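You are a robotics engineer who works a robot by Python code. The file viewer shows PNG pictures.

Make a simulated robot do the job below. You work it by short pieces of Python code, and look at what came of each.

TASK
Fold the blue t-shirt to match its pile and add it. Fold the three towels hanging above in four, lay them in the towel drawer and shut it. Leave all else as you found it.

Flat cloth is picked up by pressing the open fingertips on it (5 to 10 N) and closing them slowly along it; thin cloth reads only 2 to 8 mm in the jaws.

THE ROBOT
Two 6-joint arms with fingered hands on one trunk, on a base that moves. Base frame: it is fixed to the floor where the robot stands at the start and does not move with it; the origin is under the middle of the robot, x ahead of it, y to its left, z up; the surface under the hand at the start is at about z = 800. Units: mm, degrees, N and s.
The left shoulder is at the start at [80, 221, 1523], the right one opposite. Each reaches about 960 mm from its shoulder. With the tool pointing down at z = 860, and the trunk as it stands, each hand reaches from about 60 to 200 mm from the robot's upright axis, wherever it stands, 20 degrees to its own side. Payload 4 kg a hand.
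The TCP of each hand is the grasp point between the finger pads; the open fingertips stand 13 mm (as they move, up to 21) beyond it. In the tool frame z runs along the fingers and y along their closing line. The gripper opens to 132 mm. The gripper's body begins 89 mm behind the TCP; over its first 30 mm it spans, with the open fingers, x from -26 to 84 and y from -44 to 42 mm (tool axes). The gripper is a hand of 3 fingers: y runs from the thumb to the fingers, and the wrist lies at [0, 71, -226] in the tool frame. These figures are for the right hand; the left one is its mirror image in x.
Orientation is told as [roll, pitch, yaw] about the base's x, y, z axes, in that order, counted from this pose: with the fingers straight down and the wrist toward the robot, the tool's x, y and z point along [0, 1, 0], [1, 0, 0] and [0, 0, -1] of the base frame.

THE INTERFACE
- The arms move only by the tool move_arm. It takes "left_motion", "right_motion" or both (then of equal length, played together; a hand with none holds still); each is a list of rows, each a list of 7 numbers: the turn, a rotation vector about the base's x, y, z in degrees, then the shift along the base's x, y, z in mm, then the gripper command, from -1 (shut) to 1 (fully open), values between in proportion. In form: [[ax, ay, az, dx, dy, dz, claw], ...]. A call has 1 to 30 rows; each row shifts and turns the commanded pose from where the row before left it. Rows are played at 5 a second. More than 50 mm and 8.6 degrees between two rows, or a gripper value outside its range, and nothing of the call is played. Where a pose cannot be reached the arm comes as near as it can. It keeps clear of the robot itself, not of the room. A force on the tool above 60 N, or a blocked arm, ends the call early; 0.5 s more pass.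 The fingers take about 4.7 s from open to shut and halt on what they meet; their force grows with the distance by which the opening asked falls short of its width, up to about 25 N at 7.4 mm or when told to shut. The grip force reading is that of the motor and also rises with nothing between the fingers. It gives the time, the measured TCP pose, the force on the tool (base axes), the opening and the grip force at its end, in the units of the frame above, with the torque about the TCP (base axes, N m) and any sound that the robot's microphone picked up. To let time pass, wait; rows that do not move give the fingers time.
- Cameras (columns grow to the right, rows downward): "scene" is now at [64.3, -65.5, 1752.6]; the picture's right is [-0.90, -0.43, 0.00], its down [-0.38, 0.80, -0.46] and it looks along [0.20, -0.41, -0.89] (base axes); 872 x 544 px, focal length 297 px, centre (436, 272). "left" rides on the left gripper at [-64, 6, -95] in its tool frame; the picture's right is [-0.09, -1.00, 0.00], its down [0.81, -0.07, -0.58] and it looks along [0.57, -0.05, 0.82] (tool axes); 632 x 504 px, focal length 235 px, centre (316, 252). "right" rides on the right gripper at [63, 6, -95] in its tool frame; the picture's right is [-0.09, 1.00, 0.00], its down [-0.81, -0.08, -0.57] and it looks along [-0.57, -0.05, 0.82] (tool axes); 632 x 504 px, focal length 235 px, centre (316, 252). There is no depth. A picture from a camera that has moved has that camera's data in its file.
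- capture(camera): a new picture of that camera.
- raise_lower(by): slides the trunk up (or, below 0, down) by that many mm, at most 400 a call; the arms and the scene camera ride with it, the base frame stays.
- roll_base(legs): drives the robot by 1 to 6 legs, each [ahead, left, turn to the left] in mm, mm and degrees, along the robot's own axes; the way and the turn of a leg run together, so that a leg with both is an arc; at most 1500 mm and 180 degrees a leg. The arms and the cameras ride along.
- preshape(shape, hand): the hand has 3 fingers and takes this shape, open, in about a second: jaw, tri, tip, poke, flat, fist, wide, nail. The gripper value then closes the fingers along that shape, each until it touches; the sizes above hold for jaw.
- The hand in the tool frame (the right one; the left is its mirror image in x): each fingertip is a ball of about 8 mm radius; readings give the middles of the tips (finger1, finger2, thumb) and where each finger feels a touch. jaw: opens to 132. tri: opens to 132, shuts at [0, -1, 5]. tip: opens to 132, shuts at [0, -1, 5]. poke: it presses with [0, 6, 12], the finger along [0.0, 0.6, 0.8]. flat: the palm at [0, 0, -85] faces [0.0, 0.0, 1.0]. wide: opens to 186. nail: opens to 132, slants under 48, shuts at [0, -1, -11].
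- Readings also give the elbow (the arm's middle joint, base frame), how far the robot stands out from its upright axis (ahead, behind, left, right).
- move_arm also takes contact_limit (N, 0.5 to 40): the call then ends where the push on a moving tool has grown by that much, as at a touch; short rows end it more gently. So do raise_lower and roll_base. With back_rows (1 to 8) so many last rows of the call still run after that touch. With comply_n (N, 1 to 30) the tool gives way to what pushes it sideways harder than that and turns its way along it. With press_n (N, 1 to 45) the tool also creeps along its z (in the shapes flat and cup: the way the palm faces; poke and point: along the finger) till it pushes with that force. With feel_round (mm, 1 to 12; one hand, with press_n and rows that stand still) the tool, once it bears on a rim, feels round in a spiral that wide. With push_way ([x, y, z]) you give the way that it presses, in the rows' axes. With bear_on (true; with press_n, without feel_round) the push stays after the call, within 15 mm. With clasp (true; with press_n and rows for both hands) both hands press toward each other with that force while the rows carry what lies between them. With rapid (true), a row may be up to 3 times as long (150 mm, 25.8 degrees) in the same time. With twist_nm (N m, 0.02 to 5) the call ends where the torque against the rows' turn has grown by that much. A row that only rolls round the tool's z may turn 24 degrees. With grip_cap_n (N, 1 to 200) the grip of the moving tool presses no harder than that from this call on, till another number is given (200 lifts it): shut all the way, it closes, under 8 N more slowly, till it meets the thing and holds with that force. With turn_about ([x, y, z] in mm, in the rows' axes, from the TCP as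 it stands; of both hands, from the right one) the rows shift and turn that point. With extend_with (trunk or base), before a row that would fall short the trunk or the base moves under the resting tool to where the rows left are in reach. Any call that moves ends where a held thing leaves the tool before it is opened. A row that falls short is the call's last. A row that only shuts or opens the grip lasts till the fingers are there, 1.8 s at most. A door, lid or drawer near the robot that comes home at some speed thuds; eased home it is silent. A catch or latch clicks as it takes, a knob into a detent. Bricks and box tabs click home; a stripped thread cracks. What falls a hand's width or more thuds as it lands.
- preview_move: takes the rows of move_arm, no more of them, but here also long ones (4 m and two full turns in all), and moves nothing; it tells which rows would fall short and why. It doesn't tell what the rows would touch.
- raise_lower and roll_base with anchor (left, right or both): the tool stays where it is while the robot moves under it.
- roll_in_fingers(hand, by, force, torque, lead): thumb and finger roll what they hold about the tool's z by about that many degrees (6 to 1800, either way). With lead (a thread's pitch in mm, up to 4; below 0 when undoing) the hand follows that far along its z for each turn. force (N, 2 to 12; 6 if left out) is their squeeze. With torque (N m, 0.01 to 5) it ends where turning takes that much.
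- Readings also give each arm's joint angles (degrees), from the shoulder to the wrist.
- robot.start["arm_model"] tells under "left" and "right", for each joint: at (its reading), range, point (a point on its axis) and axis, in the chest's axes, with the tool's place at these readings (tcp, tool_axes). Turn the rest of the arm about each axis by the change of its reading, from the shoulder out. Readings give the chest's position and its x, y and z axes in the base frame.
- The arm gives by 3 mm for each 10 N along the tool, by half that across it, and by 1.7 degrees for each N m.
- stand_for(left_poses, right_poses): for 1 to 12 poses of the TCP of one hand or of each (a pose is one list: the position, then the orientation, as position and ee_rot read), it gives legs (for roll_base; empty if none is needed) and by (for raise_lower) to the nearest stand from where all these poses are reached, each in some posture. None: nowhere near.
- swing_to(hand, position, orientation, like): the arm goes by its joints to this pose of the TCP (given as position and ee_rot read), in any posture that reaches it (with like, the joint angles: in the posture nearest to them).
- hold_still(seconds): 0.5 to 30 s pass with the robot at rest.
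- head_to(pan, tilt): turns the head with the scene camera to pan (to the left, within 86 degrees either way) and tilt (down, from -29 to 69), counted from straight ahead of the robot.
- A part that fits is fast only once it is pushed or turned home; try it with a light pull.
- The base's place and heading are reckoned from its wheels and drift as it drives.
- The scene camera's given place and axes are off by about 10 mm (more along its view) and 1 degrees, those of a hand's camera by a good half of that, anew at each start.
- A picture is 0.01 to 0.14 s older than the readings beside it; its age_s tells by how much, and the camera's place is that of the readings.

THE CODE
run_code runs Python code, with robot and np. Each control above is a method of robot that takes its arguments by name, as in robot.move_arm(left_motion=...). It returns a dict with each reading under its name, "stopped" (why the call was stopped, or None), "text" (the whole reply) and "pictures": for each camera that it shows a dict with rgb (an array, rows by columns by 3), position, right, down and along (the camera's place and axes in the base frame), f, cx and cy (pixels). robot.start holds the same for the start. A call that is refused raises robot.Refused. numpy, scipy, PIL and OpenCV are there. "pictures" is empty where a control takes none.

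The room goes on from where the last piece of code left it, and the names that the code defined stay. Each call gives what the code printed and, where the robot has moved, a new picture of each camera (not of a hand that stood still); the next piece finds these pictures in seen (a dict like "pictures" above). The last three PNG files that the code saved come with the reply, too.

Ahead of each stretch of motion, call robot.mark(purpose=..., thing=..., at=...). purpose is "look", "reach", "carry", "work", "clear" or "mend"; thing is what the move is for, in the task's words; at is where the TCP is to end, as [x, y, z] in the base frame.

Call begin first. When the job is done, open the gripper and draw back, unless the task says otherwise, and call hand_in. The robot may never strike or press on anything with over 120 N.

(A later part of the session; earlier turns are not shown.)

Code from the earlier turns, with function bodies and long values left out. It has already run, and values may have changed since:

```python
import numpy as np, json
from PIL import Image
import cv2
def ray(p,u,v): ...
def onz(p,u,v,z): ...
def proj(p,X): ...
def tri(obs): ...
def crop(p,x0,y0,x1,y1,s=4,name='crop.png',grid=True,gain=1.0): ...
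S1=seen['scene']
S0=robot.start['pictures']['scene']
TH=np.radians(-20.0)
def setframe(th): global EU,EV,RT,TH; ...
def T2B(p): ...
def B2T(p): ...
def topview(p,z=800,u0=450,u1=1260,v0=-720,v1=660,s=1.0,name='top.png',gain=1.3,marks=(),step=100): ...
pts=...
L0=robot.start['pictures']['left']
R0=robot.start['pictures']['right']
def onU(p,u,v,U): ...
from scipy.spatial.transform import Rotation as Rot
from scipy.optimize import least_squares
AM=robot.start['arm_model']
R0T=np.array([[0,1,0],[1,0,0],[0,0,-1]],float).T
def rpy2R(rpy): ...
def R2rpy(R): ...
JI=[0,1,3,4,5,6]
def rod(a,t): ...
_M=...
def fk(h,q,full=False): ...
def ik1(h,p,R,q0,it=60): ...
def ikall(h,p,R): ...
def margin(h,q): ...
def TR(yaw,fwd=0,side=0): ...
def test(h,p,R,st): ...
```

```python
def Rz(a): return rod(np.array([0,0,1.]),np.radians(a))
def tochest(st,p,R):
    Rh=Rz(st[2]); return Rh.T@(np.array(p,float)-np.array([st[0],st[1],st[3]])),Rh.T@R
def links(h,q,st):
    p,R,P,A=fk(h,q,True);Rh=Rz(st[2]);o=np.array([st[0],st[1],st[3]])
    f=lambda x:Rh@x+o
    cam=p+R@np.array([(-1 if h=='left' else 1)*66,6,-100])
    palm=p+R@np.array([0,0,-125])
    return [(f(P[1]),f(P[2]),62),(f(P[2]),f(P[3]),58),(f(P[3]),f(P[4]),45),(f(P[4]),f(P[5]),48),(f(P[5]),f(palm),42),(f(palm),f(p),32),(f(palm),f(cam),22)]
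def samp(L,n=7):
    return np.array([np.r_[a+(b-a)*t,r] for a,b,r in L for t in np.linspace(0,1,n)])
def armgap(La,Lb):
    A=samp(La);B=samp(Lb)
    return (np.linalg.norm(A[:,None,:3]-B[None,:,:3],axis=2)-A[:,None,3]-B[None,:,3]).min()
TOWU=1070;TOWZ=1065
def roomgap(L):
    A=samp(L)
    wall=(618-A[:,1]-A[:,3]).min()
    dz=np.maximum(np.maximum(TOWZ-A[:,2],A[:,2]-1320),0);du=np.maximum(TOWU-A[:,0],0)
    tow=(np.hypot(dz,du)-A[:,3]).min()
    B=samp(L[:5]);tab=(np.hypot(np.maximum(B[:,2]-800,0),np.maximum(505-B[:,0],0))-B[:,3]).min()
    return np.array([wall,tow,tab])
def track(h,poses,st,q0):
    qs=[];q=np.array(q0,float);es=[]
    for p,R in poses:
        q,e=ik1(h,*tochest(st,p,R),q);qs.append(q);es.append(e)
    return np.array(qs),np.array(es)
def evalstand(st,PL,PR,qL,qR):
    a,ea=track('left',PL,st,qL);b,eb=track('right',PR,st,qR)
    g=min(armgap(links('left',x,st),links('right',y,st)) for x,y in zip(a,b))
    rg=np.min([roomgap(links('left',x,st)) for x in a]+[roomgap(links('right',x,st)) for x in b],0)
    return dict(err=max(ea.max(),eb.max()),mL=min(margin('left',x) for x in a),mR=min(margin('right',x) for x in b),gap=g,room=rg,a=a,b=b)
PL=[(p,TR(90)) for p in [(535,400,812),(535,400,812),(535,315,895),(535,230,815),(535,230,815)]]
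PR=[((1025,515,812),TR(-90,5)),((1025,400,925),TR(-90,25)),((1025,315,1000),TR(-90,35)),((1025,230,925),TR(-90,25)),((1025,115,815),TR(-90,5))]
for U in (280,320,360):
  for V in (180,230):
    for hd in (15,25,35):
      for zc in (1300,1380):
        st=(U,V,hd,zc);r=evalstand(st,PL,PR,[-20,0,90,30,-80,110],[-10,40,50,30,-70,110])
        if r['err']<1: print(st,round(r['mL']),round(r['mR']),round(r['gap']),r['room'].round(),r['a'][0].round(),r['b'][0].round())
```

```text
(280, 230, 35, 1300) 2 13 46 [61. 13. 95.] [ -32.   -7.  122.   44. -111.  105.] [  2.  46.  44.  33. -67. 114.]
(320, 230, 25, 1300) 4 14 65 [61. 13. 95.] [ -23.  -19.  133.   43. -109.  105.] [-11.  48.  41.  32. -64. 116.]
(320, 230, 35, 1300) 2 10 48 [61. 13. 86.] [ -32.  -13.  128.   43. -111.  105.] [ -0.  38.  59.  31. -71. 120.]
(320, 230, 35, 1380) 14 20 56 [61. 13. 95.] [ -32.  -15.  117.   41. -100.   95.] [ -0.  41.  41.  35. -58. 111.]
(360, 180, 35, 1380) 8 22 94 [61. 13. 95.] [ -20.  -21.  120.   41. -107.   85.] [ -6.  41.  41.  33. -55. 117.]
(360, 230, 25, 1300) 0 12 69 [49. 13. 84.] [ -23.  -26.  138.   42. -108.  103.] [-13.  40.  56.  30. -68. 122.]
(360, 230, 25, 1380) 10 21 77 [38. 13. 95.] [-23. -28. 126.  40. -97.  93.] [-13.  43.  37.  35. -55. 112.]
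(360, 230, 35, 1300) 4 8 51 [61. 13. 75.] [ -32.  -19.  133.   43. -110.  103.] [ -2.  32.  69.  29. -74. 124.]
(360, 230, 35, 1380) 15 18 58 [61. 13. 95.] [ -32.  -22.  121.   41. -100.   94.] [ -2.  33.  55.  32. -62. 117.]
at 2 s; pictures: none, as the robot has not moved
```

```python
last=robot.hold_still(seconds=0.5) if False else r if isinstance(r,dict) and 'left_position' in r else None
last=robot.capture(camera='scene')
print(last.keys())
OFF=np.zeros(3)   # table-frame origin in base frame (drift correction)
def T2B(p): return RT@np.array(p,float)+OFF
def B2T(p): return RT.T@(np.array(p,float)-OFF)
def cur(h): return B2T(last[h+'_position']),RT.T@rpy2R(last[h+'_ee_rot'])
def curq(h): return np.array(last[h+'_joint angles'])[JI]
def stand():
    c=B2T(last['chest position']);ax=RT.T@np.array(last['chest axes'][0]);return (c[0],c[1],np.degrees(np.arctan2(ax[1],ax[0])),c[2])
def fromchest(st,p,R):
    Rh=Rz(st[2]);return Rh@p+np.array([st[0],st[1],st[3]]),Rh@R
OPEN={'left':132.,'right':132.}
def slerp(Ra,Rb,t): return Rot.from_rotvec(Rot.from_matrix(Rb@Ra.T).as_rotvec()*t).as_matrix()@Ra
def line(a,b,n,ease=False):
    ts=np.arange(1,n+1)/n
    if ease: ts=ts*ts*(3-2*ts)*0.6+ts*0.4
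    return [(np.array(a[0],float)+(np.array(b[0],float)-a[0])*t,slerp(a[1],b[1],t)) for t in ts]
def jline(h,qb,n,qa=None,st=None):
    st=st or stand(); qa=curq(h) if qa is None else qa
    ts=np.arange(1,n+1)/n; ts=ts*ts*(3-2*ts)*0.4+ts*0.6
    return [fromchest(st,*fk(h,qa+(qb-qa)*t)) for t in ts]
from scipy.interpolate import PchipInterpolator,CubicSpline
def curve(keys,n,ts=None,ease=0.5):
    P=np.array([k[0] for k in keys],float)
    if ts is None:
        d=[max(np.linalg.norm(P[i+1]-P[i]),5.5*np.degrees(Rot.from_matrix(keys[i+1][1]@keys[i][1].T).magnitude()),1e-3) for i in range(len(P)-1)]
        ts=np.r_[0,np.cumsum(d)]
    ts=np.array(ts,float);ts=ts/ts[-1]
    f=PchipInterpolator(ts,P);t=np.arange(1,n+1)/n;t=t*t*(3-2*t)*ease+t*(1-ease);out=[]
    for x in t:
        i=min(np.searchsorted(ts,x,'right')-1,len(ts)-2)
        out.append((f(x),slerp(keys[i][1],keys[i+1][1],(x-ts[i])/(ts[i+1]-ts[i]))))
    return out
def rows(h,path,op=None,start=None):
    p,R=start or cur(h);out=[]
    if op is None: op=OPEN[h]
    ops=np.full(len(path),op,float) if np.isscalar(op) else np.array(op,float)
    for (p2,R2),o in zip(path,ops):
        rv=RT@np.degrees(Rot.from_matrix(R2@R.T).as_rotvec());d=RT@(np.array(p2)-p)
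        out.append([float(x) for x in np.r_[rv,d,np.clip(o/66-1,-1,1)]]);p,R=np.array(p2,float),R2
    return out
def check(L=None,R=None,st=None,qL=None,qR=None,verbose=True):
    st=st or stand();n=len(L or R)
    L_=L or [cur('left')]*n;R_=R or [cur('right')]*n
    e=evalstand(st,L_,R_,curq('left') if qL is None else qL,curq('right') if qR is None else qR)
    if verbose:
        print('ikerr %.1f margins %.0f %.0f armgap %.0f wall/towel/table'%(e['err'],e['mL'],e['mR'],e['gap']),e['room'].round(),'end',e['a'][-1].round(),e['b'][-1].round(),'maxdq',[np.abs(np.diff(x,axis=0)).max().round() if n>1 else 0 for x in (e['a'],e['b'])])
        for h,P in (('left',L),('right',R)):
            if P:
                a=np.array(rows(h,P));print(' ',h,'max step',np.linalg.norm(a[:,:3],axis=1).max().round(1),np.linalg.norm(a[:,3:6],axis=1).max().round(1))
    return e
def show(r=None):
    r=r or last
    print('t',r['time_s'],'stopped:',r['stopped'],'stand',np.round(stand()))
    for h in ('left','right'):
        p,R=cur(h);print(' ',h,p.round(1),'rpy',R2rpy(R).round(1),'F',(RT.T@np.array(r[h+'_contact_force'])).round(1),'open',r[h+'_opening'],'grip',r[h+'_grip_force'],'q',curq(h).round())
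    std=('time_s','left_position','left_ee','left_contact','left_moment','left_opening','left_grip_f','left_shape','left_fingertips','left_joint','left_elbow','right_position','right_ee','right_contact','right_moment','right_opening','right_grip_f','right_shape','right_fingertips','right_joint','right_elbow','trunk travel','robot x','stands out','chest','head pan')
    for l in r['text'].split('\n'):
        if not l.startswith(std): print('  >',l)
def upd(r):
    global last; last=r; return r
def go(L=None,R=None,oL=None,oR=None,preview=False,quiet=False,**kw):
    a={}
    if L: a['left_motion']=rows('left',L,oL)
    if R: a['right_motion']=rows('right',R,oR)
    if preview: print(robot.preview_move(**a)['text']);return
    upd(robot.move_arm(**a,**kw))
    for h,o,P in (('left',oL,L),('right',oR,R)):
        if P and o is not None: OPEN[h]=float(o if np.isscalar(o) else o[-1])
    if not quiet: show()
    return last
def mark(purpose,thing,p): robot.mark(purpose=purpose,thing=thing,at=[float(x) for x in T2B(p)])
def drive_leg(U,V,hd):
    x,y,h=last['robot x, y, heading'];t=T2B([U,V,0]);d=Rz(h).T@(t-np.array([x,y,0]))
    return d[0],d[1],hd+np.degrees(TH)-h
print(last['text'])
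ST1=(330,220,33,1380)
qL,e1=ik1('left',*tochest(ST1,(535,390,900),TR(90)),[-32,-15,117,41,-100,95])
qR,e2=ik1('right',*tochest(ST1,(900,380,920),TR(-90,5)),[0,41,41,35,-58,111])
print(qL,e1,qR,e2)
pl=jline('left',qL,22);pr=jline('right',qR,22)
print(np.array([np.r_[a[0],b[0]] for a,b in zip(pl,pr)]).round())
check(pl,pr);go(pl,pr,preview=True)
```

```text
dict_keys(['stopped', 'text', 'taken', 'pictures'])
taken
[ -30.3  -15.2  131.4   43.7 -111.5  105.7] 0.18964016227195685 [  0.7  11.5 105.8  30.6 -89.8 128.1] 0.03958430432248025
Traceback (most recent call last):
  File "code7", line 83, in <module>
    pl=jline('left',qL,22);pr=jline('right',qR,22)
  File "code7", line 21, in jline
    st=st or stand(); qa=curq(h) if qa is None else qa
             ~~~~~^^
  File "code7", line 11, in stand
    c=B2T(last['chest position']);ax=RT.T@np.array(last['chest axes'][0]);return (c[0],c[1],np.degrees(np.arctan2(ax[1],ax[0])),c[2])
          ~~~~^^^^^^^^^^^^^^^^^^
KeyError: 'chest position'
at 2 s; pictures: none, as the robot has not moved
```

```python
last=robot.start
pl=jline('left',qL,22);pr=jline('right',qR,22)
print(np.array([np.r_[a[0],b[0]] for a,b in zip(pl,pr)]).round())
check(pl,pr);go(pl,pr,preview=True)
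```

```text
[[ 460.  163.  875.  505. -280.  831.]
 [ 457.  162.  876.  522. -277.  837.]
 [ 454.  161.  879.  539. -273.  844.]
 [ 450.  160.  882.  557. -267.  853.]
 [ 444.  158.  886.  575. -261.  864.]
 [ 438.  156.  891.  591. -253.  876.]
 [ 430.  154.  896.  607. -244.  889.]
 [ 422.  152.  903.  620. -234.  902.]
 [ 412.  150.  910.  631. -221.  916.]
 [ 401.  147.  918.  639. -208.  930.]
 [ 389.  145.  927.  645. -192.  944.]
 [ 376.  142.  937.  649. -175.  957.]
 [ 362.  140.  948.  650. -156.  970.]
 [ 348.  137.  959.  649. -136.  981.]
 [ 333.  134.  970.  646. -115.  993.]
 [ 319.  132.  981.  641.  -93. 1004.]
 [ 304.  129.  993.  635.  -71. 1014.]
 [ 290.  127. 1004.  628.  -49. 1024.]
 [ 276.  125. 1015.  620.  -27. 1035.]
 [ 264.  123. 1025.  611.   -7. 1044.]
 [ 252.  121. 1034.  603.   11. 1054.]
 [ 242.  119. 1043.  595.   27. 1063.]]
ikerr 0.2 margins 1 3 armgap 146 wall/towel/table [310. 374. 114.] end [ -30.  -15.  131.   44. -112.  106.] [  1.  11. 106.  31. -90. 128.] maxdq [np.float64(4.0), np.float64(9.0)]
  left max step 3.2 18.7
  right max step 7.7 25.5
every row is in reach
left fingertips at the last pose, as now bent (base frame): [[317.0, 86.0, 1038.0], [297.0, 99.0, 1038.0], [226.0, -32.0, 1039.0]]
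right fingertips at the last pose, as now bent (base frame): [[538.0, -246.0, 1059.0], [518.0, -233.0, 1057.0], [609.0, -114.0, 1059.0]]
at 2 s; pictures: scene
```

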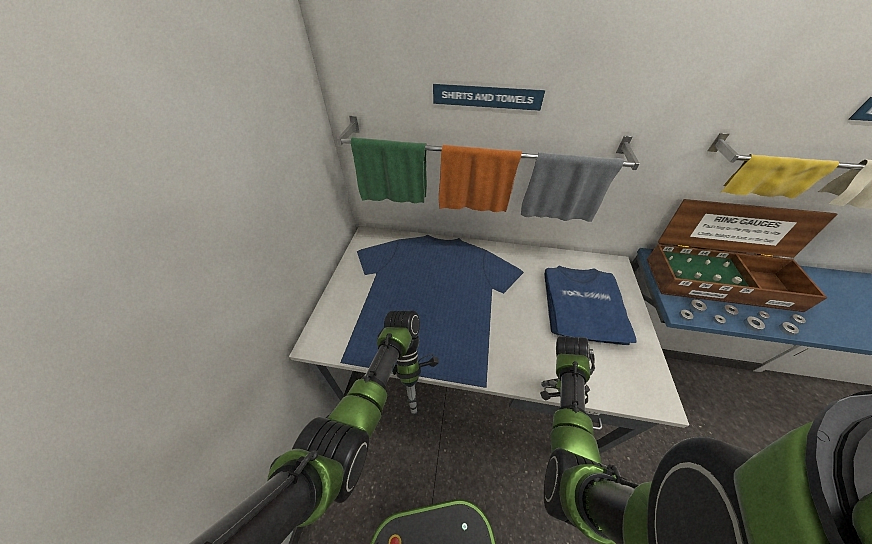

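```python
def tipz(path,op): 
    return min(min((p+R@np.array([x,s*(op/2+8),5]))[2]-8 for x,s in ((12,1),(-12,1),(0,-1))) for p,R in path)
bump=lambda path,h:[(p+np.array([0,0,h*np.sin(np.pi*min(1,((i+1)/len(path))**0.6))]),R) for i,(p,R) in enumerate(path)]
pr2=bump(pr,25)
print(tipz(pr,132),tipz(pr2,132));e=check(pl,pr2)
def arc_leg(U,V,hd):
    dx,dy,dh=drive_leg(U,V,hd);t=np.radians(dh)
    if abs(t)<1e-4: return [float(dx),float(dy),float(dh)]
    M=np.array([[np.sin(t),-(1-np.cos(t))],[1-np.cos(t),np.sin(t)]])/t
    a=np.linalg.solve(M,[dx,dy]);return [float(a[0]),float(a[1]),float(dh)]
if e['err']>2: pr2=pr; assert tipz(pr,132)>806
mark('reach','blue t-shirt',(1025,515,830))
go(pl,pr2,oL=np.linspace(126,52,22),oR=np.linspace(126,52,22))
leg=arc_leg(327,218,33);print(leg)
upd(robot.roll_base(legs=[leg]));show()
upd(robot.head_to(pan=-35,tilt=55))
S2=robot.capture(camera='scene')['pictures']['scene']
upd(robot.raise_lower(by=1380-stand()[3]));show()
```

```text
814.8056698623537 826.6087007837481
ikerr 0.2 margins 1 1 armgap 146 wall/towel/table [310. 374. 126.] end [ -30.  -15.  131.   44. -112.  106.] [  1.  11. 106.  31. -90. 128.] maxdq [np.float64(4.0), np.float64(9.0)]
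  left max step 3.2 18.7
  right max step 7.7 24.7
t 7.3 stopped: None stand [   2.    1.   20. 1522.]
  left [ 240.6  120.4 1043.2] rpy [-0.   0.2 76.8] F [-0.1 -0.1  0.2] open 51.9 grip 0.1 q [ -30.  -16.  132.   44. -112.  106.]
  right [ 594.5   28.  1063.2] rpy [   5.    -0.2 -103.2] F [ 1.2 -0.1 -0.1] open 52.2 grip 0.1 q [  0.  11. 106.  30. -90. 128.]
  > left joints allow a turn about the tool's z of: [0.0, -70.0]
  > right joints allow a turn about the tool's z of: [40.0, -40.0]
[390.59607965264166, 46.45168413907218, 12.9]
t 10.6 stopped: None stand [ 332.  221.   33. 1522.]
  left [ 537.9  390.  1042.9] rpy [ 0.1  0.2 89.5] F [-0.6 -0.1 -0.1] open 51.9 grip 0.1 q [ -30.  -16.  132.   44. -112.  106.]
  right [ 903.1  378.  1062.5] rpy [  5.   -0.2 -90.4] F [0.6 0.2 0.6] open 52.2 grip 0.0 q [  0.  11. 106.  30. -90. 128.]
t 14.2 stopped: None stand [ 331.  220.   33. 1380.]
  left [536.5 388.7 901.2] rpy [ 0.   0.2 89.5] F [ 0.1 -0.1  1.6] open 51.9 grip 0.1 q [ -30.  -16.  132.   44. -112.  106.]
  right [902.2 377.1 921. ] rpy [  5.   -0.2 -90.4] F [0.1 0.6 1.1] open 52.2 grip 0.1 q [  0.  11. 106.  30. -90. 128.]
at 14 s; pictures: scene, right, left
```

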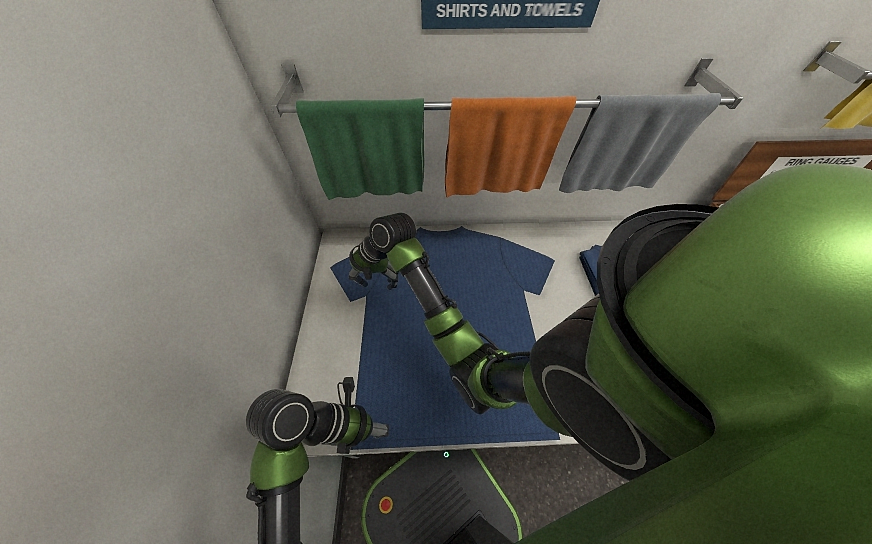

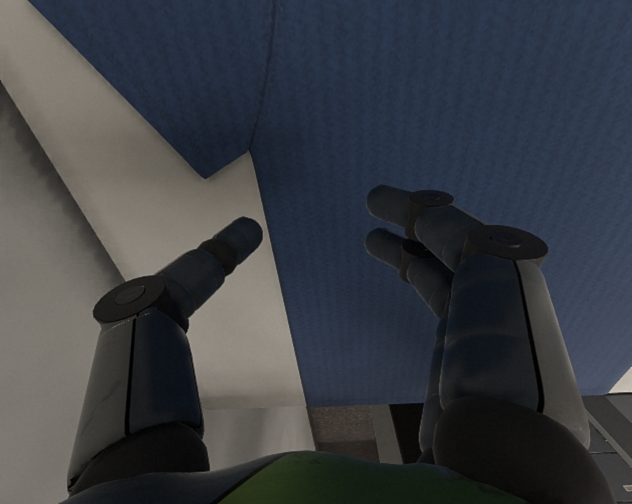

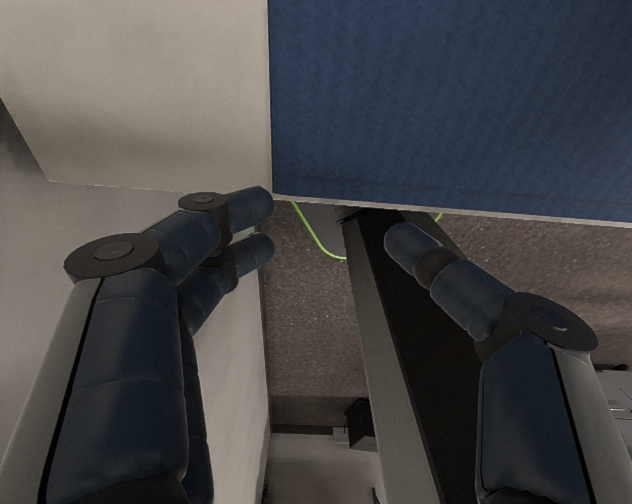

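```python
S3=seen['scene'];L1=seen['left'];R1=seen['right']
def oz(p,u,v,z=800): return B2T(onz(p,u,v,z))
print('L hem corner',oz(L1,273,193),'edge',oz(L1,269,0),'hem',oz(L1,632,221),'tab corner',oz(L1,48,180),'tabedge',oz(L1,632,225))
print('R armpit',oz(R1,249,151),'cuff low',oz(R1,205,179),'cuff',oz(R1,29,0),'hem',oz(R1,306,406),'side',oz(R1,280,290))
print('S3',[oz(S3,*q).round() for q in [(330,267),(351,301),(555,261),(540,295),(559,439),(357,447),(323,230)]])
for n,a,b in [('rail L',(341,140),(277,108)),('rail R',(635,165),(741,102)),('green BL',(361,200),(329,198)),('green BR',(423,202),(421,191)),('or BL',(439,208),(447,195)),('or BR',(505,211),(541,188)),('grey BL',(521,215),(560,191)),('grey BR',(591,221),(653,186)),('or TR',(521,151),(575,97)),('slvR',(523,272),(555,261)),('tabBL',(358,228),(323,230))]:
    X,e=tri([(S1,*a),(S3,*b)]);print(n,B2T(X).round(),np.round(e,1))
_=topview(S3,name='a.png');crop(S3,260,50,760,220,3,'b.png')
_=topview(R1,u0=480,u1=1120,v0=100,v1=660,s=1.2,name='c.png')
```

```text
L hem corner [522.5 424.2 800. ] edge [638.9 423.9 800. ] hem [522.7  91.  800. ] tab corner [518.5 610.5 800. ] tabedge [518.8  87.4 800. ]
R armpit [935.9 433.  800. ] cuff low [916.6 479.3 800. ] cuff [1043.1  557.7  800. ] hem [520.  433.9 800. ] side [780.7 433.4 800. ]
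S3 [array([1043.,  569.,  800.]), array([907., 481., 800.]), array([1037., -204.,  800.]), array([ 904., -119.,  800.]), array([504., -68., 800.]), array([507., 418., 800.]), array([1215.,  622.,  800.])]
rail L [1176.  581. 1262.] [0.4 0.4]
rail R [1045. -418. 1321.] [1. 1.]
green BL [1064.  495. 1079.] [2.6 2.6]
green BR [1077.  246. 1087.] [1. 1.]
or BL [1057.  178. 1084.] [1.7 1.7]
or BR [1054.  -70. 1103.] [0.8 0.8]
grey BL [1067. -132. 1082.] [0.5 0.5]
grey BR [1060. -379. 1094.] [1. 1.]
or TR [1075.  -82. 1322.] [0.4 0.4]
slvR [1024. -195.  819.] [1. 1.]
tabBL [1261.  647.  750.] [2. 2.]
at 14 s; pictures: a.png, b.png, c.png
```

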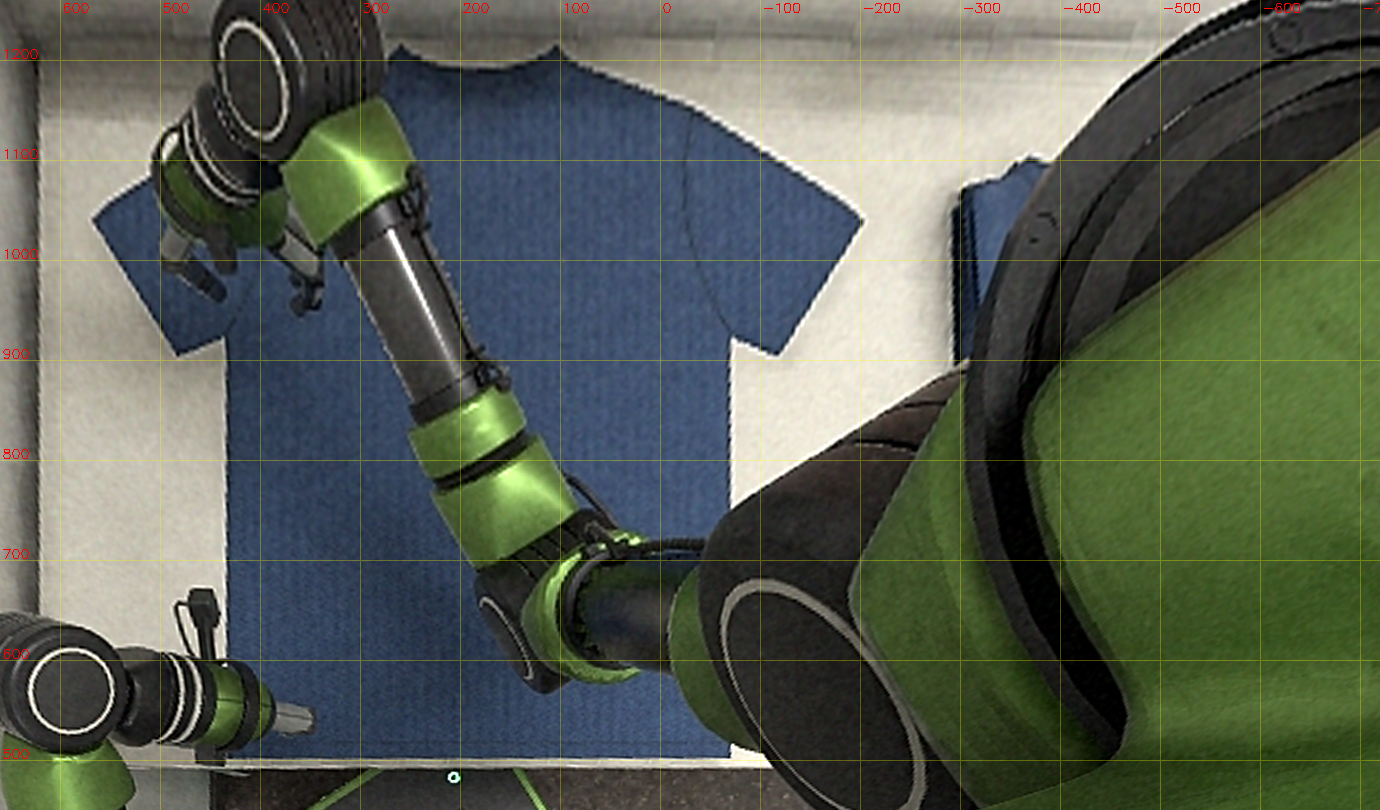

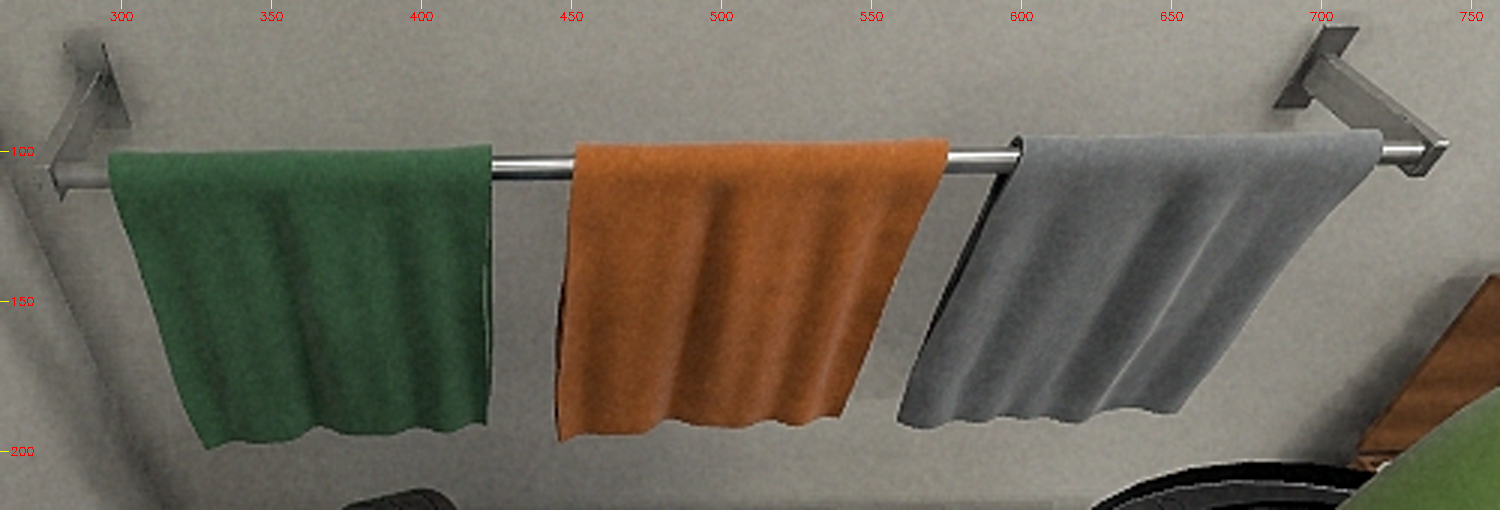

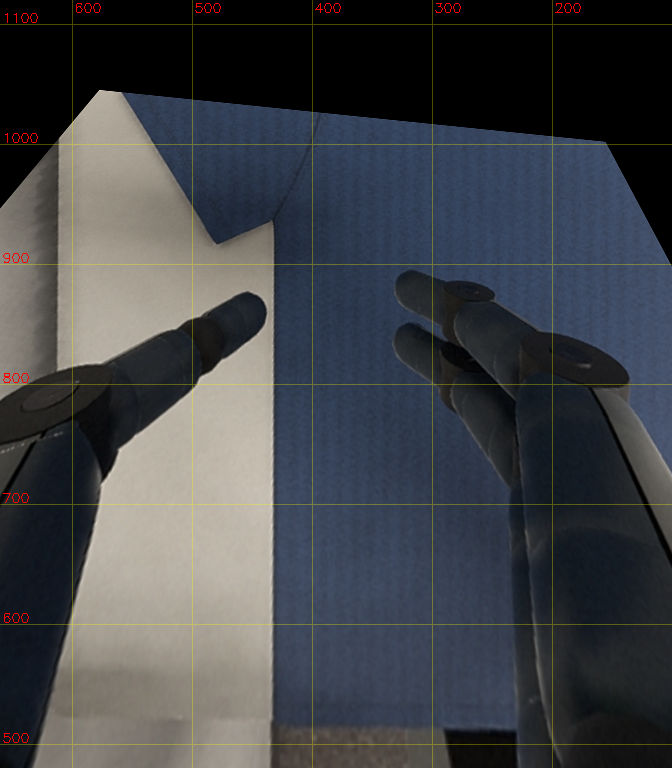

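```python
print(last['left_fingertips'],last['right_fingertips'])
def tipsB(r,h): return [np.array(r[h+'_position'])+rpy2R(r[h+'_ee_rot'])@np.array(t) for t in r[h+'_fingertips']]
ims=[]
for p,h in ((L1,'left'),(R1,'right')):
    im=cv2.resize(np.clip(p['rgb'][150:300,200:460]*1.8,0,255).astype(np.uint8),None,fx=4,fy=4,interpolation=cv2.INTER_CUBIC)
    for t in tipsB(last,h):
        q=proj(p,t);rad=8*p['f']/((t-p['position'])@p['along']);print(h,q,rad)
        cv2.circle(im,(int((q[0]-200)*4),int((q[1]-150)*4)),int(rad*4),(255,0,0),1)
    ims.append(im)
Image.fromarray(np.vstack(ims)).save('a.png')
crop(S2,280,150,700,460,3,'b.png')
crop(S3,270,200,620,470,4,'c.png')
```

```text
[[-12.1, 34.5, 5.1], [11.9, 33.8, 4.8], [0.0, -34.7, 3.7]] [[11.9, 33.8, 5.1], [-12.2, 33.8, 4.9], [-0.6, -35.0, 4.8]]
left [243.7 215.4] 17.232098989881173
left [248.8 257.3] 15.326821612560488
left [383.9 249.8] 15.860755520344272
right [385.8 212.7] 17.169744151210057
right [382.4 254.7] 15.268478033262149
right [247.9 246.8] 15.652069014915684
at 14 s; pictures: a.png, b.png, c.png
```

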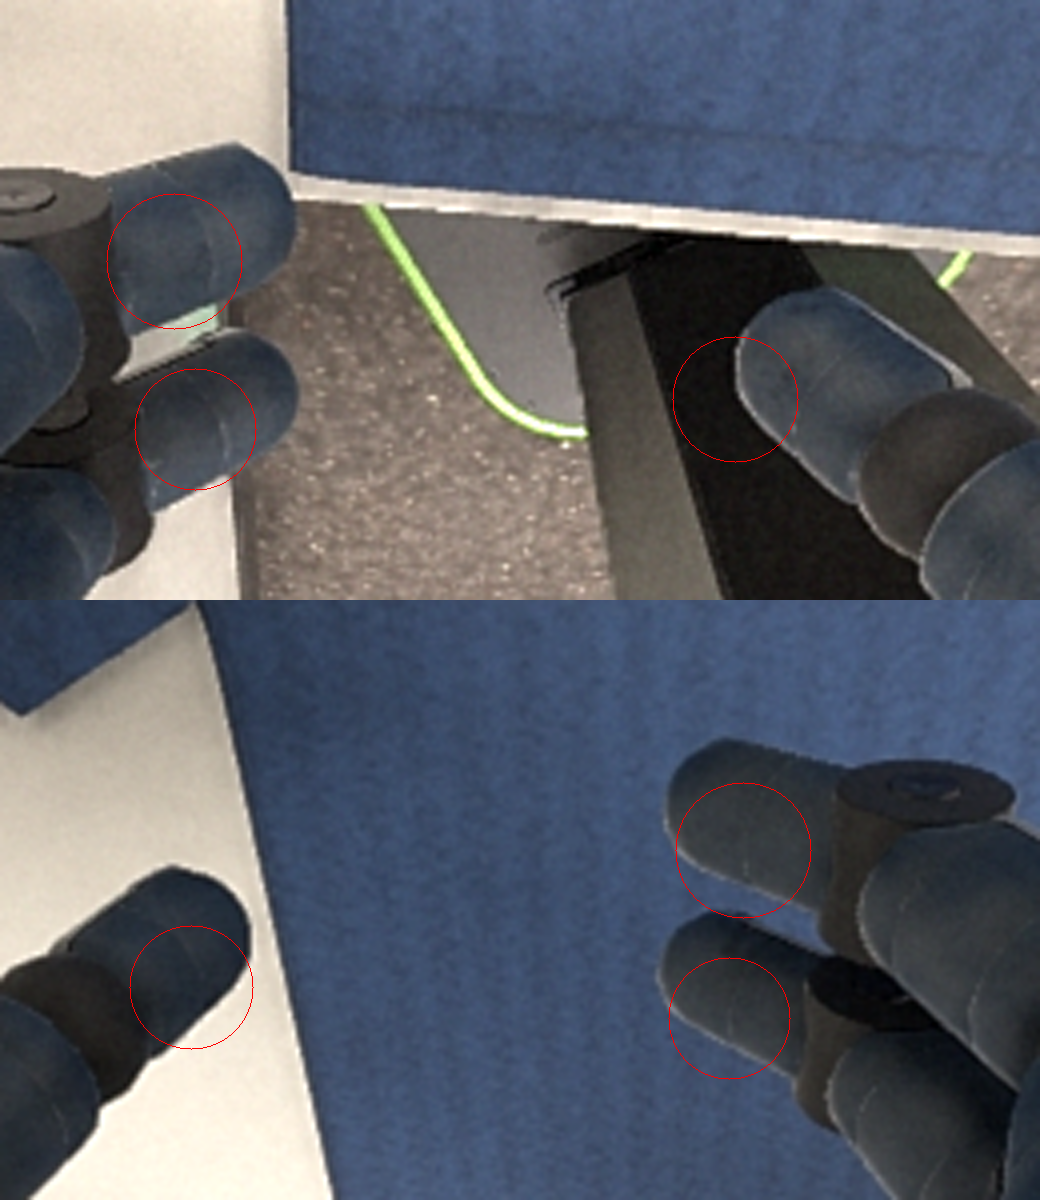

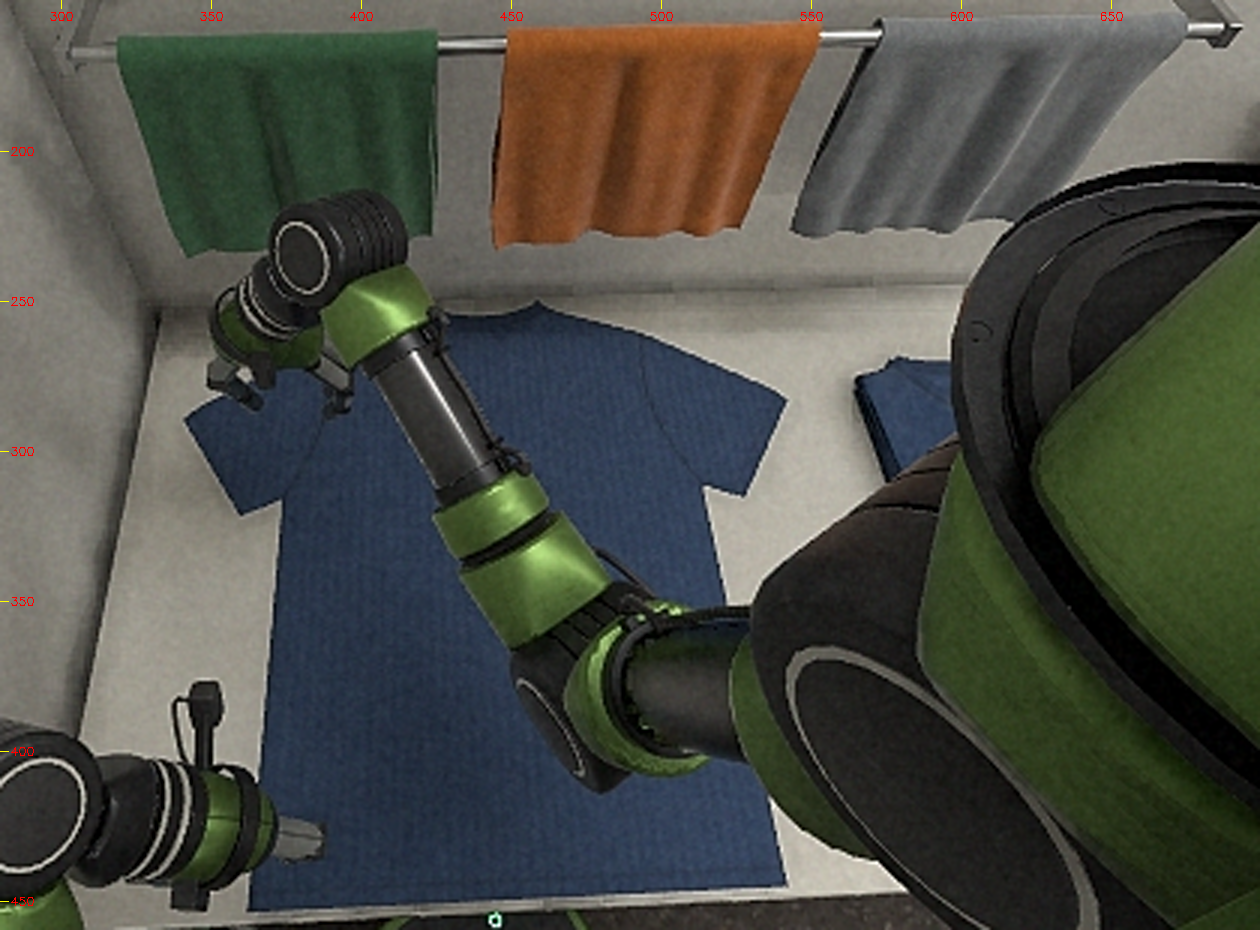

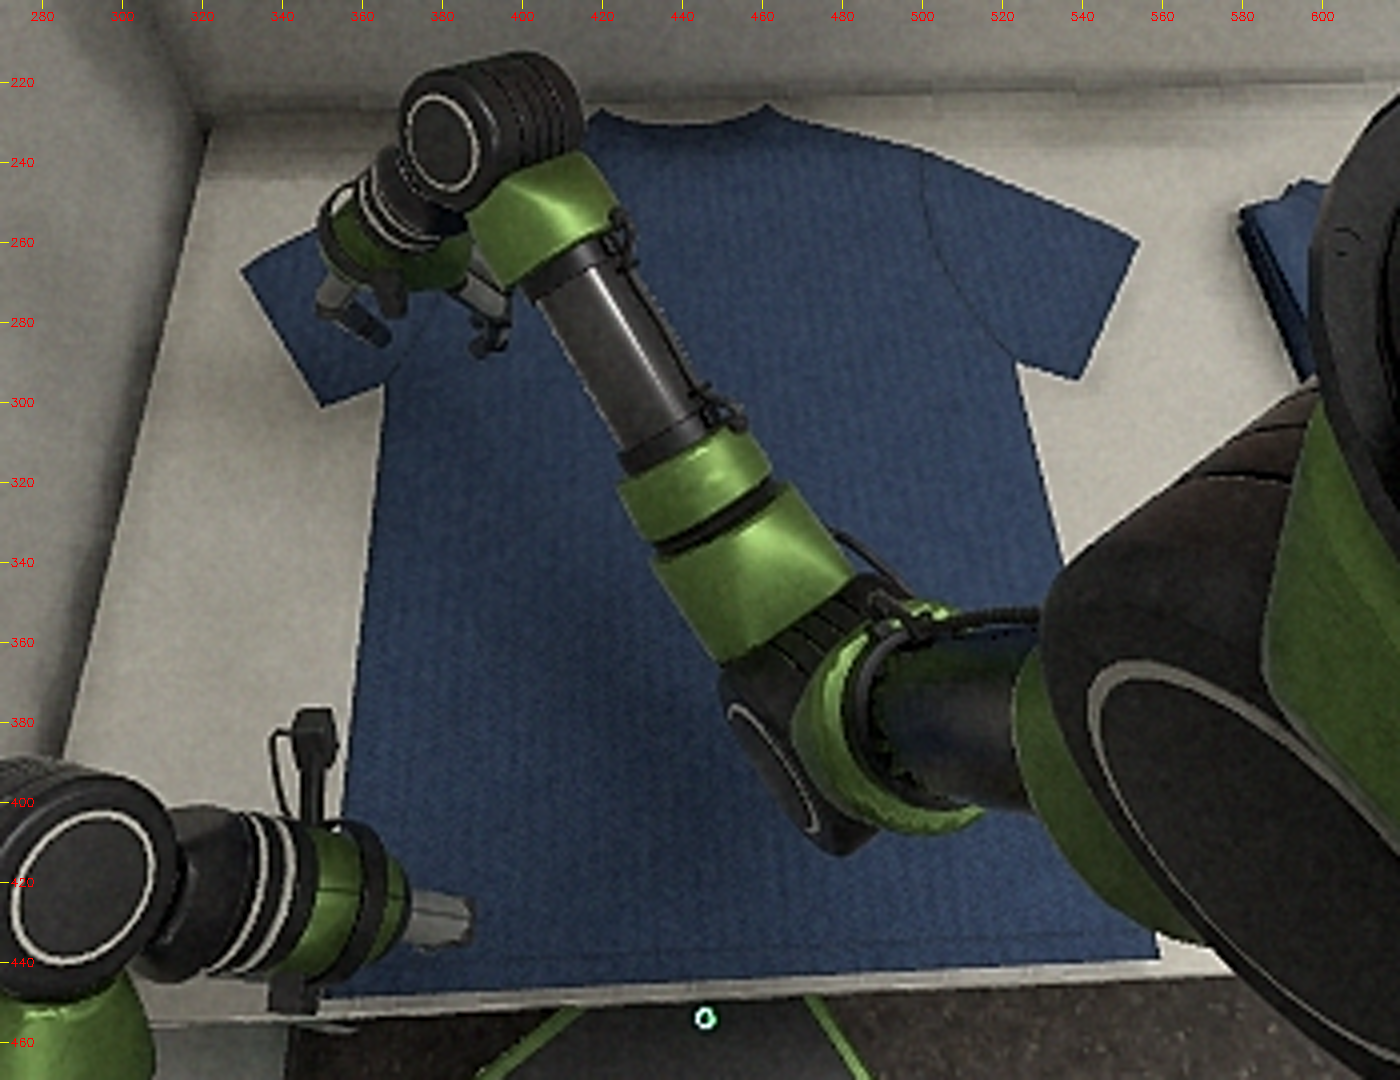

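```python
def corr(p,c):
    Rc=np.stack([p['right'],p['down'],p['along']],1);Rn=Rc@Rot.from_rotvec(np.radians(c[:3])).as_matrix()
    q=dict(p);q['position']=np.array(p['position'])+Rc@c[3:];q['right'],q['down'],q['along']=Rn.T;return q
cams={'S0':(S0,'scene',0),'S1':(S1,'scene',0),'S2':(S2,'scene',1),'S3':(S3,'scene',1),'L0':(L0,'left',0),'R0':(R0,'right',0),'L1':(L1,'left',1),'R1':(R1,'right',1)}
obs={
'hemL':dict(S0=(203,436),S1=(341,363),S2=(362.7,453.5),L0=(187,358),L1=(273,193),R1=(306,406)),
'hemR':dict(S0=(348,317),S1=(487,387.3),S2=(542.5,445.3),S3=(559.8,439.5)),
'slvL':dict(S0=(88,335),S1=(357,251.3),S2=(341.5,289.7),S3=(330,267.5)),
'cufL':dict(S1=(364.7,274.7),S2=(360.3,321.7),S3=(350.3,301.7),R1=(205,179),S0=(132,347)),
'pitL':dict(S1=(376,273.7),S2=(374,316.5),S3=(366,295.7),R1=(249,151)),
'slvR':dict(S0=(295,204),S1=(523.7,272.3),S2=(542.5,283.5),S3=(554.7,260.5)),
'cufR':dict(S0=(295,237),S1=(503.3,293.3),S2=(528.3,315),S3=(539.7,294.7)),
'colR':dict(S1=(459.3,238.3),S2=(459.3,250.3),S3=(461.5,225.5)),
'tFL':dict(S0=(137,498),S1=(289,356),L1=(48,180)),
'tFR':dict(S1=(688,426),R0=(267,445)),
}
air={'orTR':dict(S0=(155,81),S1=(521.3,151),S2=(553.3,157.7),S3=(575.7,96.3)),'grTL':dict(S1=(351,138),S2=(319,162),S3=(296,100.5)),'orBL':dict(S1=(439,208.5),S2=(445.3,233),S3=(446.3,197),S0=(135,209)),'gyBL':dict(S1=(521,215),S2=(544,226.5),S3=(559,191),S0=(234,153)),'gyTR':dict(S1=(623,158),S2=(674.5,155.5),S3=(720,93.5),S0=(271,37))}
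tipobs=[('L1',tipsB(last,'left'),[(257,202),(259.5,248),(400,238)]),('R1',tipsB(last,'right'),[(384,202),(380,244),(246,233)]),('L0',tipsB(robot.start,'left'),[(158,197),(174,241),(486,249)]),('R0',tipsB(robot.start,'right'),[(471,196),(458,239),(170,241)])]
names=list(obs);an=list(air)
x0=np.r_[np.zeros(18),0,0,0,800,np.concatenate([onz(cams[k][0],*v,800)[:2] for n in names for k,v in [list(obs[n].items())[1]]]),np.concatenate([tri([(cams[k][0],*v) for k,v in air[n].items()])[0] for n in an])]
def unpack(x):
    C={'scene':x[:6],'left':x[6:12],'right':x[12:18]};P={n:np.r_[x[22+2*i:24+2*i],x[21]+(0 if n[0]=='t' else 2)] for i,n in enumerate(names)}
    o=22+2*len(names);P.update({n:x[o+3*i:o+3*i+3] for i,n in enumerate(an)});return C,P
def res(x):
    C,P=unpack(x);cc={k:corr(v[0],C[v[1]]) for k,v in cams.items()};r=[]
    for n,d in {**obs,**air}.items():
        for k,uv in d.items():
            X=P[n] if cams[k][2]==1 else Rz(x[20])@P[n]+np.r_[x[18:20],0]
            r+=list((proj(cc[k],X)-uv)/(0.7 if k[0]=='S' else 1.0))
    for k,T,UV in tipobs:
        for t,uv in zip(T,UV): r+=list((proj(cc[k],t)-uv)/2.0)
    r+=list(x[:3]/0.8)+list(x[3:6]/8)+list(x[6:9]/0.5)+list(x[9:12]/5)+list(x[12:15]/0.5)+list(x[15:18]/5)+[x[18]/6,x[19]/6,x[20]/0.4,(x[21]-800)/8]
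    return np.array(r)
sol=least_squares(res,x0,loss='soft_l1');CAL,P=unpack(sol.x)
np.set_printoptions(precision=2);print(CAL,sol.x[18:22],np.sqrt(np.mean(res(sol.x)**2)),np.abs(res(sol.x)).max());np.set_printoptions(precision=1)
for n in P: print(n,B2T(P[n]).round(1))
def pic(name): return corr(robot.capture(camera=name)['pictures'][name],CAL[name])
def sn(name): return corr(seen[name],CAL[name])
S1c=corr(S1,CAL['scene'])
_=topview(S1c,z=845,u0=700,u1=1150,v0=-640,v1=-220,s=2,name='a.png',step=50)
```

```text
{'scene': array([ 0.44, -0.13, -0.26, -0.07,  0.12, 15.37]), 'left': array([-0.17, -0.02, -0.49, -6.51,  3.88,  8.37]), 'right': array([ 0.33,  0.1 , -0.37,  1.15,  6.77, -0.72])} [  2.91  -4.08   0.28 799.84] 0.7254658372509981 2.711010151394281
hemL [516.1 429.3 801.8]
hemR [518.  -65.8 801.8]
slvL [1048.   565.6  801.8]
cufL [911.5 479.8 801.8]
pitL [931.1 433.3 801.8]
slvR [1049.8 -196.7  801.8]
cufR [ 916.4 -112.4  801.8]
colR [1223.4  107.6  801.8]
tFL [508.6 613.6 799.8]
tFR [ 510.8 -666.4  799.8]
orTR [1084.4  -78.7 1317.7]
grTL [1087.6  493.4 1316.1]
orBL [1068.1  181.4 1075.5]
gyBL [1083.8 -127.6 1075.5]
gyTR [1091.9 -390.3 1313. ]
at 14 s; pictures: a.png
```

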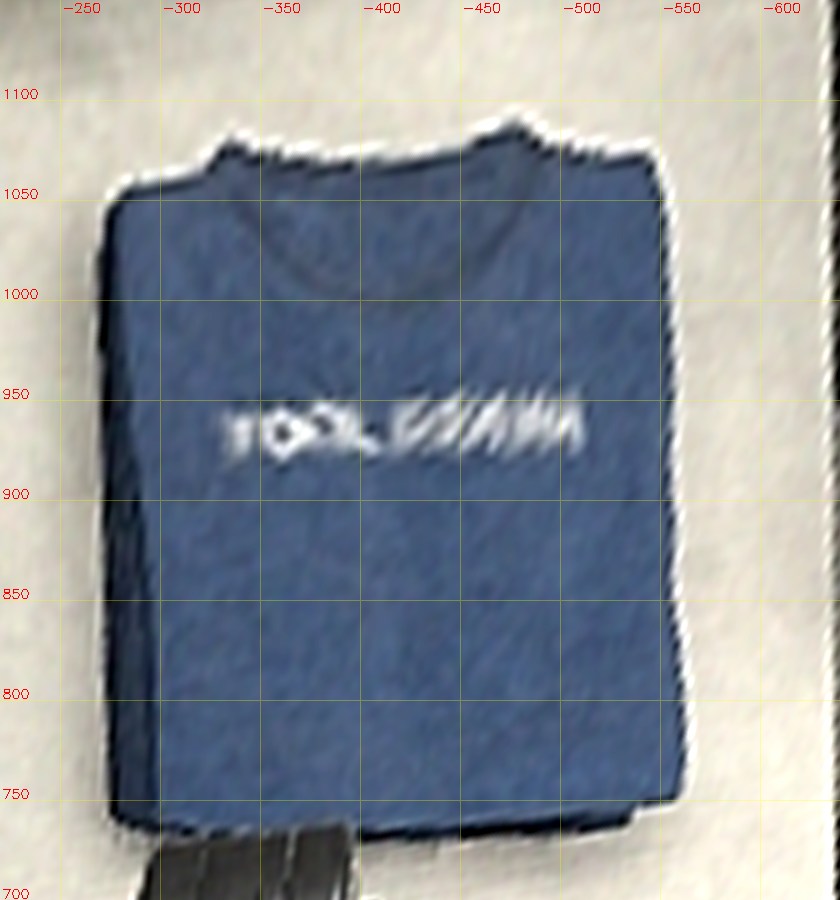

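```python
gL=np.array([541,385,819.]);gR=np.array([1039,511,821.])
pl=curve([cur('left'),(gL+[0,0,30],TR(90)),(gL,TR(90))],10)
pr=curve([cur('right'),(gR+[-12,-12,40],TR(-90,7)),(gR,TR(-90,7))],10)
e=check(pl,pr);assert e['err']<1
mark('reach','blue t-shirt',gR)
go(pl,pr)
def still(h,n): return [cur(h)]*n
go(still('left',5),still('right',5),press_n=7,push_way=[0,0,-1])
print(last['text'])
```

```text
ikerr 0.2 margins 4 26 armgap 142 wall/towel/table [ 65.  14. 102.] end [ -31.  -18.  119.   41. -100.   97.] [ -3.  43.  38.  34. -56. 111.] maxdq [np.float64(1.0), np.float64(8.0)]
  left max step 0.1 10.2
  right max step 0.3 29.0
t 16.7 stopped: None stand [ 331.  221.   33. 1380.]
  left [541.1 385.8 818.6] rpy [ 0.2  0.2 90. ] F [ 0.5 -0.3  0.9] open 51.9 grip 0.1 q [ -31.  -18.  120.   41. -100.   96.]
  right [1038.9  511.6  820.4] rpy [  6.9   0.  -90.1] F [0.  0.2 1. ] open 52.2 grip 0.1 q [ -4.  42.  41.  34. -57. 112.]
  > left joints allow a turn about the tool's z of: [20.0, -70.0]
  > right joints allow a turn about the tool's z of: [40.0, -20.0]
t 18.4 stopped: None stand [ 330.  220.   33. 1380.]
  left [541.3 385.5 815.5] rpy [ 0.   0.2 90. ] F [0.3 0.5 9.3] open 50.4 grip 0.1 q [ -31.  -18.  119.   41. -100.   96.]
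  right [1039.   511.3  817. ] rpy [  7.   -0.1 -90.1] F [-0.6 -0.9  6. ] open 52.2 grip 0.1 q [ -4.  42.  39.  34. -56. 111.]
  > left_mean force: [0.56, -0.05, 4.1]
  > right_mean force: [-0.27, -0.34, 3.8]
  > left joints allow a turn about the tool's z of: [20.0, -70.0]
  > right joints allow a turn about the tool's z of: [40.0, -20.0]
time_s: 18.4
left_position: [640.5, 177.1, 815.5]
left_ee_rot: [0.0, 0.2, 70.0]
left_contact_force: [0.5, 0.4, 9.3]
left_mean force: [0.56, -0.05, 4.1]
left_moment: [-0.06, 0.03, 0.0]
left_opening: 50.4
left_grip_force: 0.1
left_shape: jaw
left_fingertips: [[-11.7, 32.7, 5.1], [12.3, 33.6, 4.9], [0.0, -34.7, 3.7]]
left_joint angles: [-31.0, -17.9, 0.0, 119.1, 40.8, -99.7, 95.9]
left_elbow: [338.0, 351.0, 1012.0]
right_position: [1151.2, 125.1, 817.0]
right_ee_rot: [7.0, -0.1, -110.1]
right_contact_force: [-0.9, -0.6, 6.0]
right_mean force: [-0.27, -0.34, 3.8]
right_moment: [-0.06, 0.09, 0.01]
right_opening: 52.2
right_grip_force: 0.1
right_shape: jaw
right_fingertips: [[11.9, 33.8, 5.1], [-12.2, 33.8, 4.9], [-0.6, -35.0, 4.8]]
right_joint angles: [-3.6, 42.5, 0.0, 39.1, 33.9, -55.7, 110.8]
right_elbow: [780.0, -25.0, 1130.0]
left joints allow a turn about the tool's z of: [20.0, -70.0]
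right joints allow a turn about the tool's z of: [40.0, -20.0]
trunk travel left (down, up): [-633.0, 207.0]
robot x, y, heading: [380.7, 91.7, 12.5]
stands out: [820.0, 290.0, 330.0, 300.0]
chest position: [385.6, 93.7, 1380.3]
chest axes: [[0.9754, 0.2205, -0.0014], [-0.2205, 0.9754, 0.0], [0.0014, 0.0003, 1.0]]
head pan, tilt: [-35.1, 55.1]
at 18 s; pictures: scene, right, left
```

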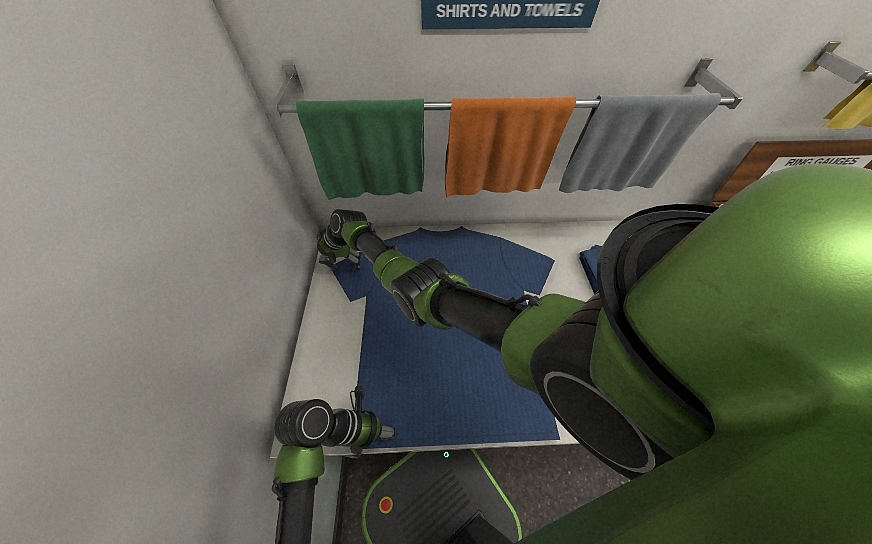

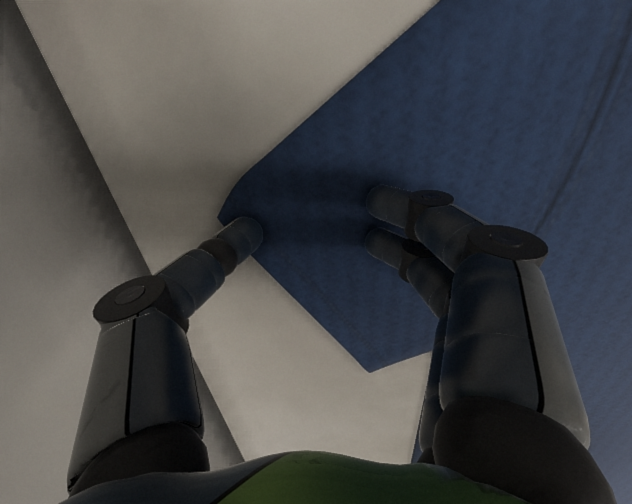

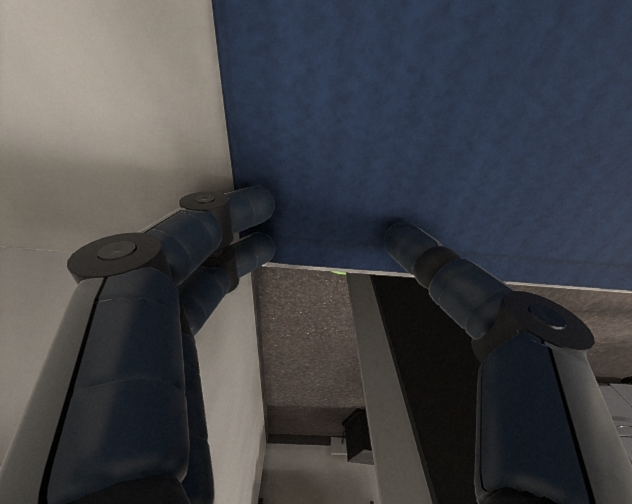

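```python
mark('work','blue t-shirt',gR)
cl=list(np.linspace(47,0,11))+[0,0]
go(still('left',13),still('right',13),oL=cl,oR=cl,press_n=7,push_way=[0,0,-1])
print(last['left_fingertips'],last['right_fingertips'])
```

```text
t 19.8 stopped: stopped in row 2 (right hand): the held thing left the tool; the commanded pose is now the measured one stand [ 330.  220.   33. 1380.]
  left [540.7 386.  814.1] rpy [ 0.1  0.1 90. ] F [0.3 0.1 3.7] open 28.2 grip 4.8 q [ -31.  -18.  119.   41. -100.   96.]
  right [1039.3  512.2  817. ] rpy [  7.    0.  -90.1] F [0.6 1.4 6. ] open 42.6 grip 0.0 q [ -4.  42.  39.  34. -56. 111.]
  > left_mean force: [0.07, 0.53, 3.0]
  > right_mean force: [-0.25, -1.18, 3.53]
  > left joints allow a turn about the tool's z of: [20.0, -70.0]
  > right joints allow a turn about the tool's z of: [40.0, -20.0]
  > stopped in row 2 (right hand): the held thing left the tool; the commanded pose is now the measured one
[[-11.5, 19.2, 4.3], [11.9, 19.0, 4.1], [-0.4, -19.0, 3.1]] [[12.1, 29.2, 4.4], [-12.4, 30.8, 4.7], [-0.7, -29.8, 4.1]]
at 20 s; pictures: scene, right, left
```

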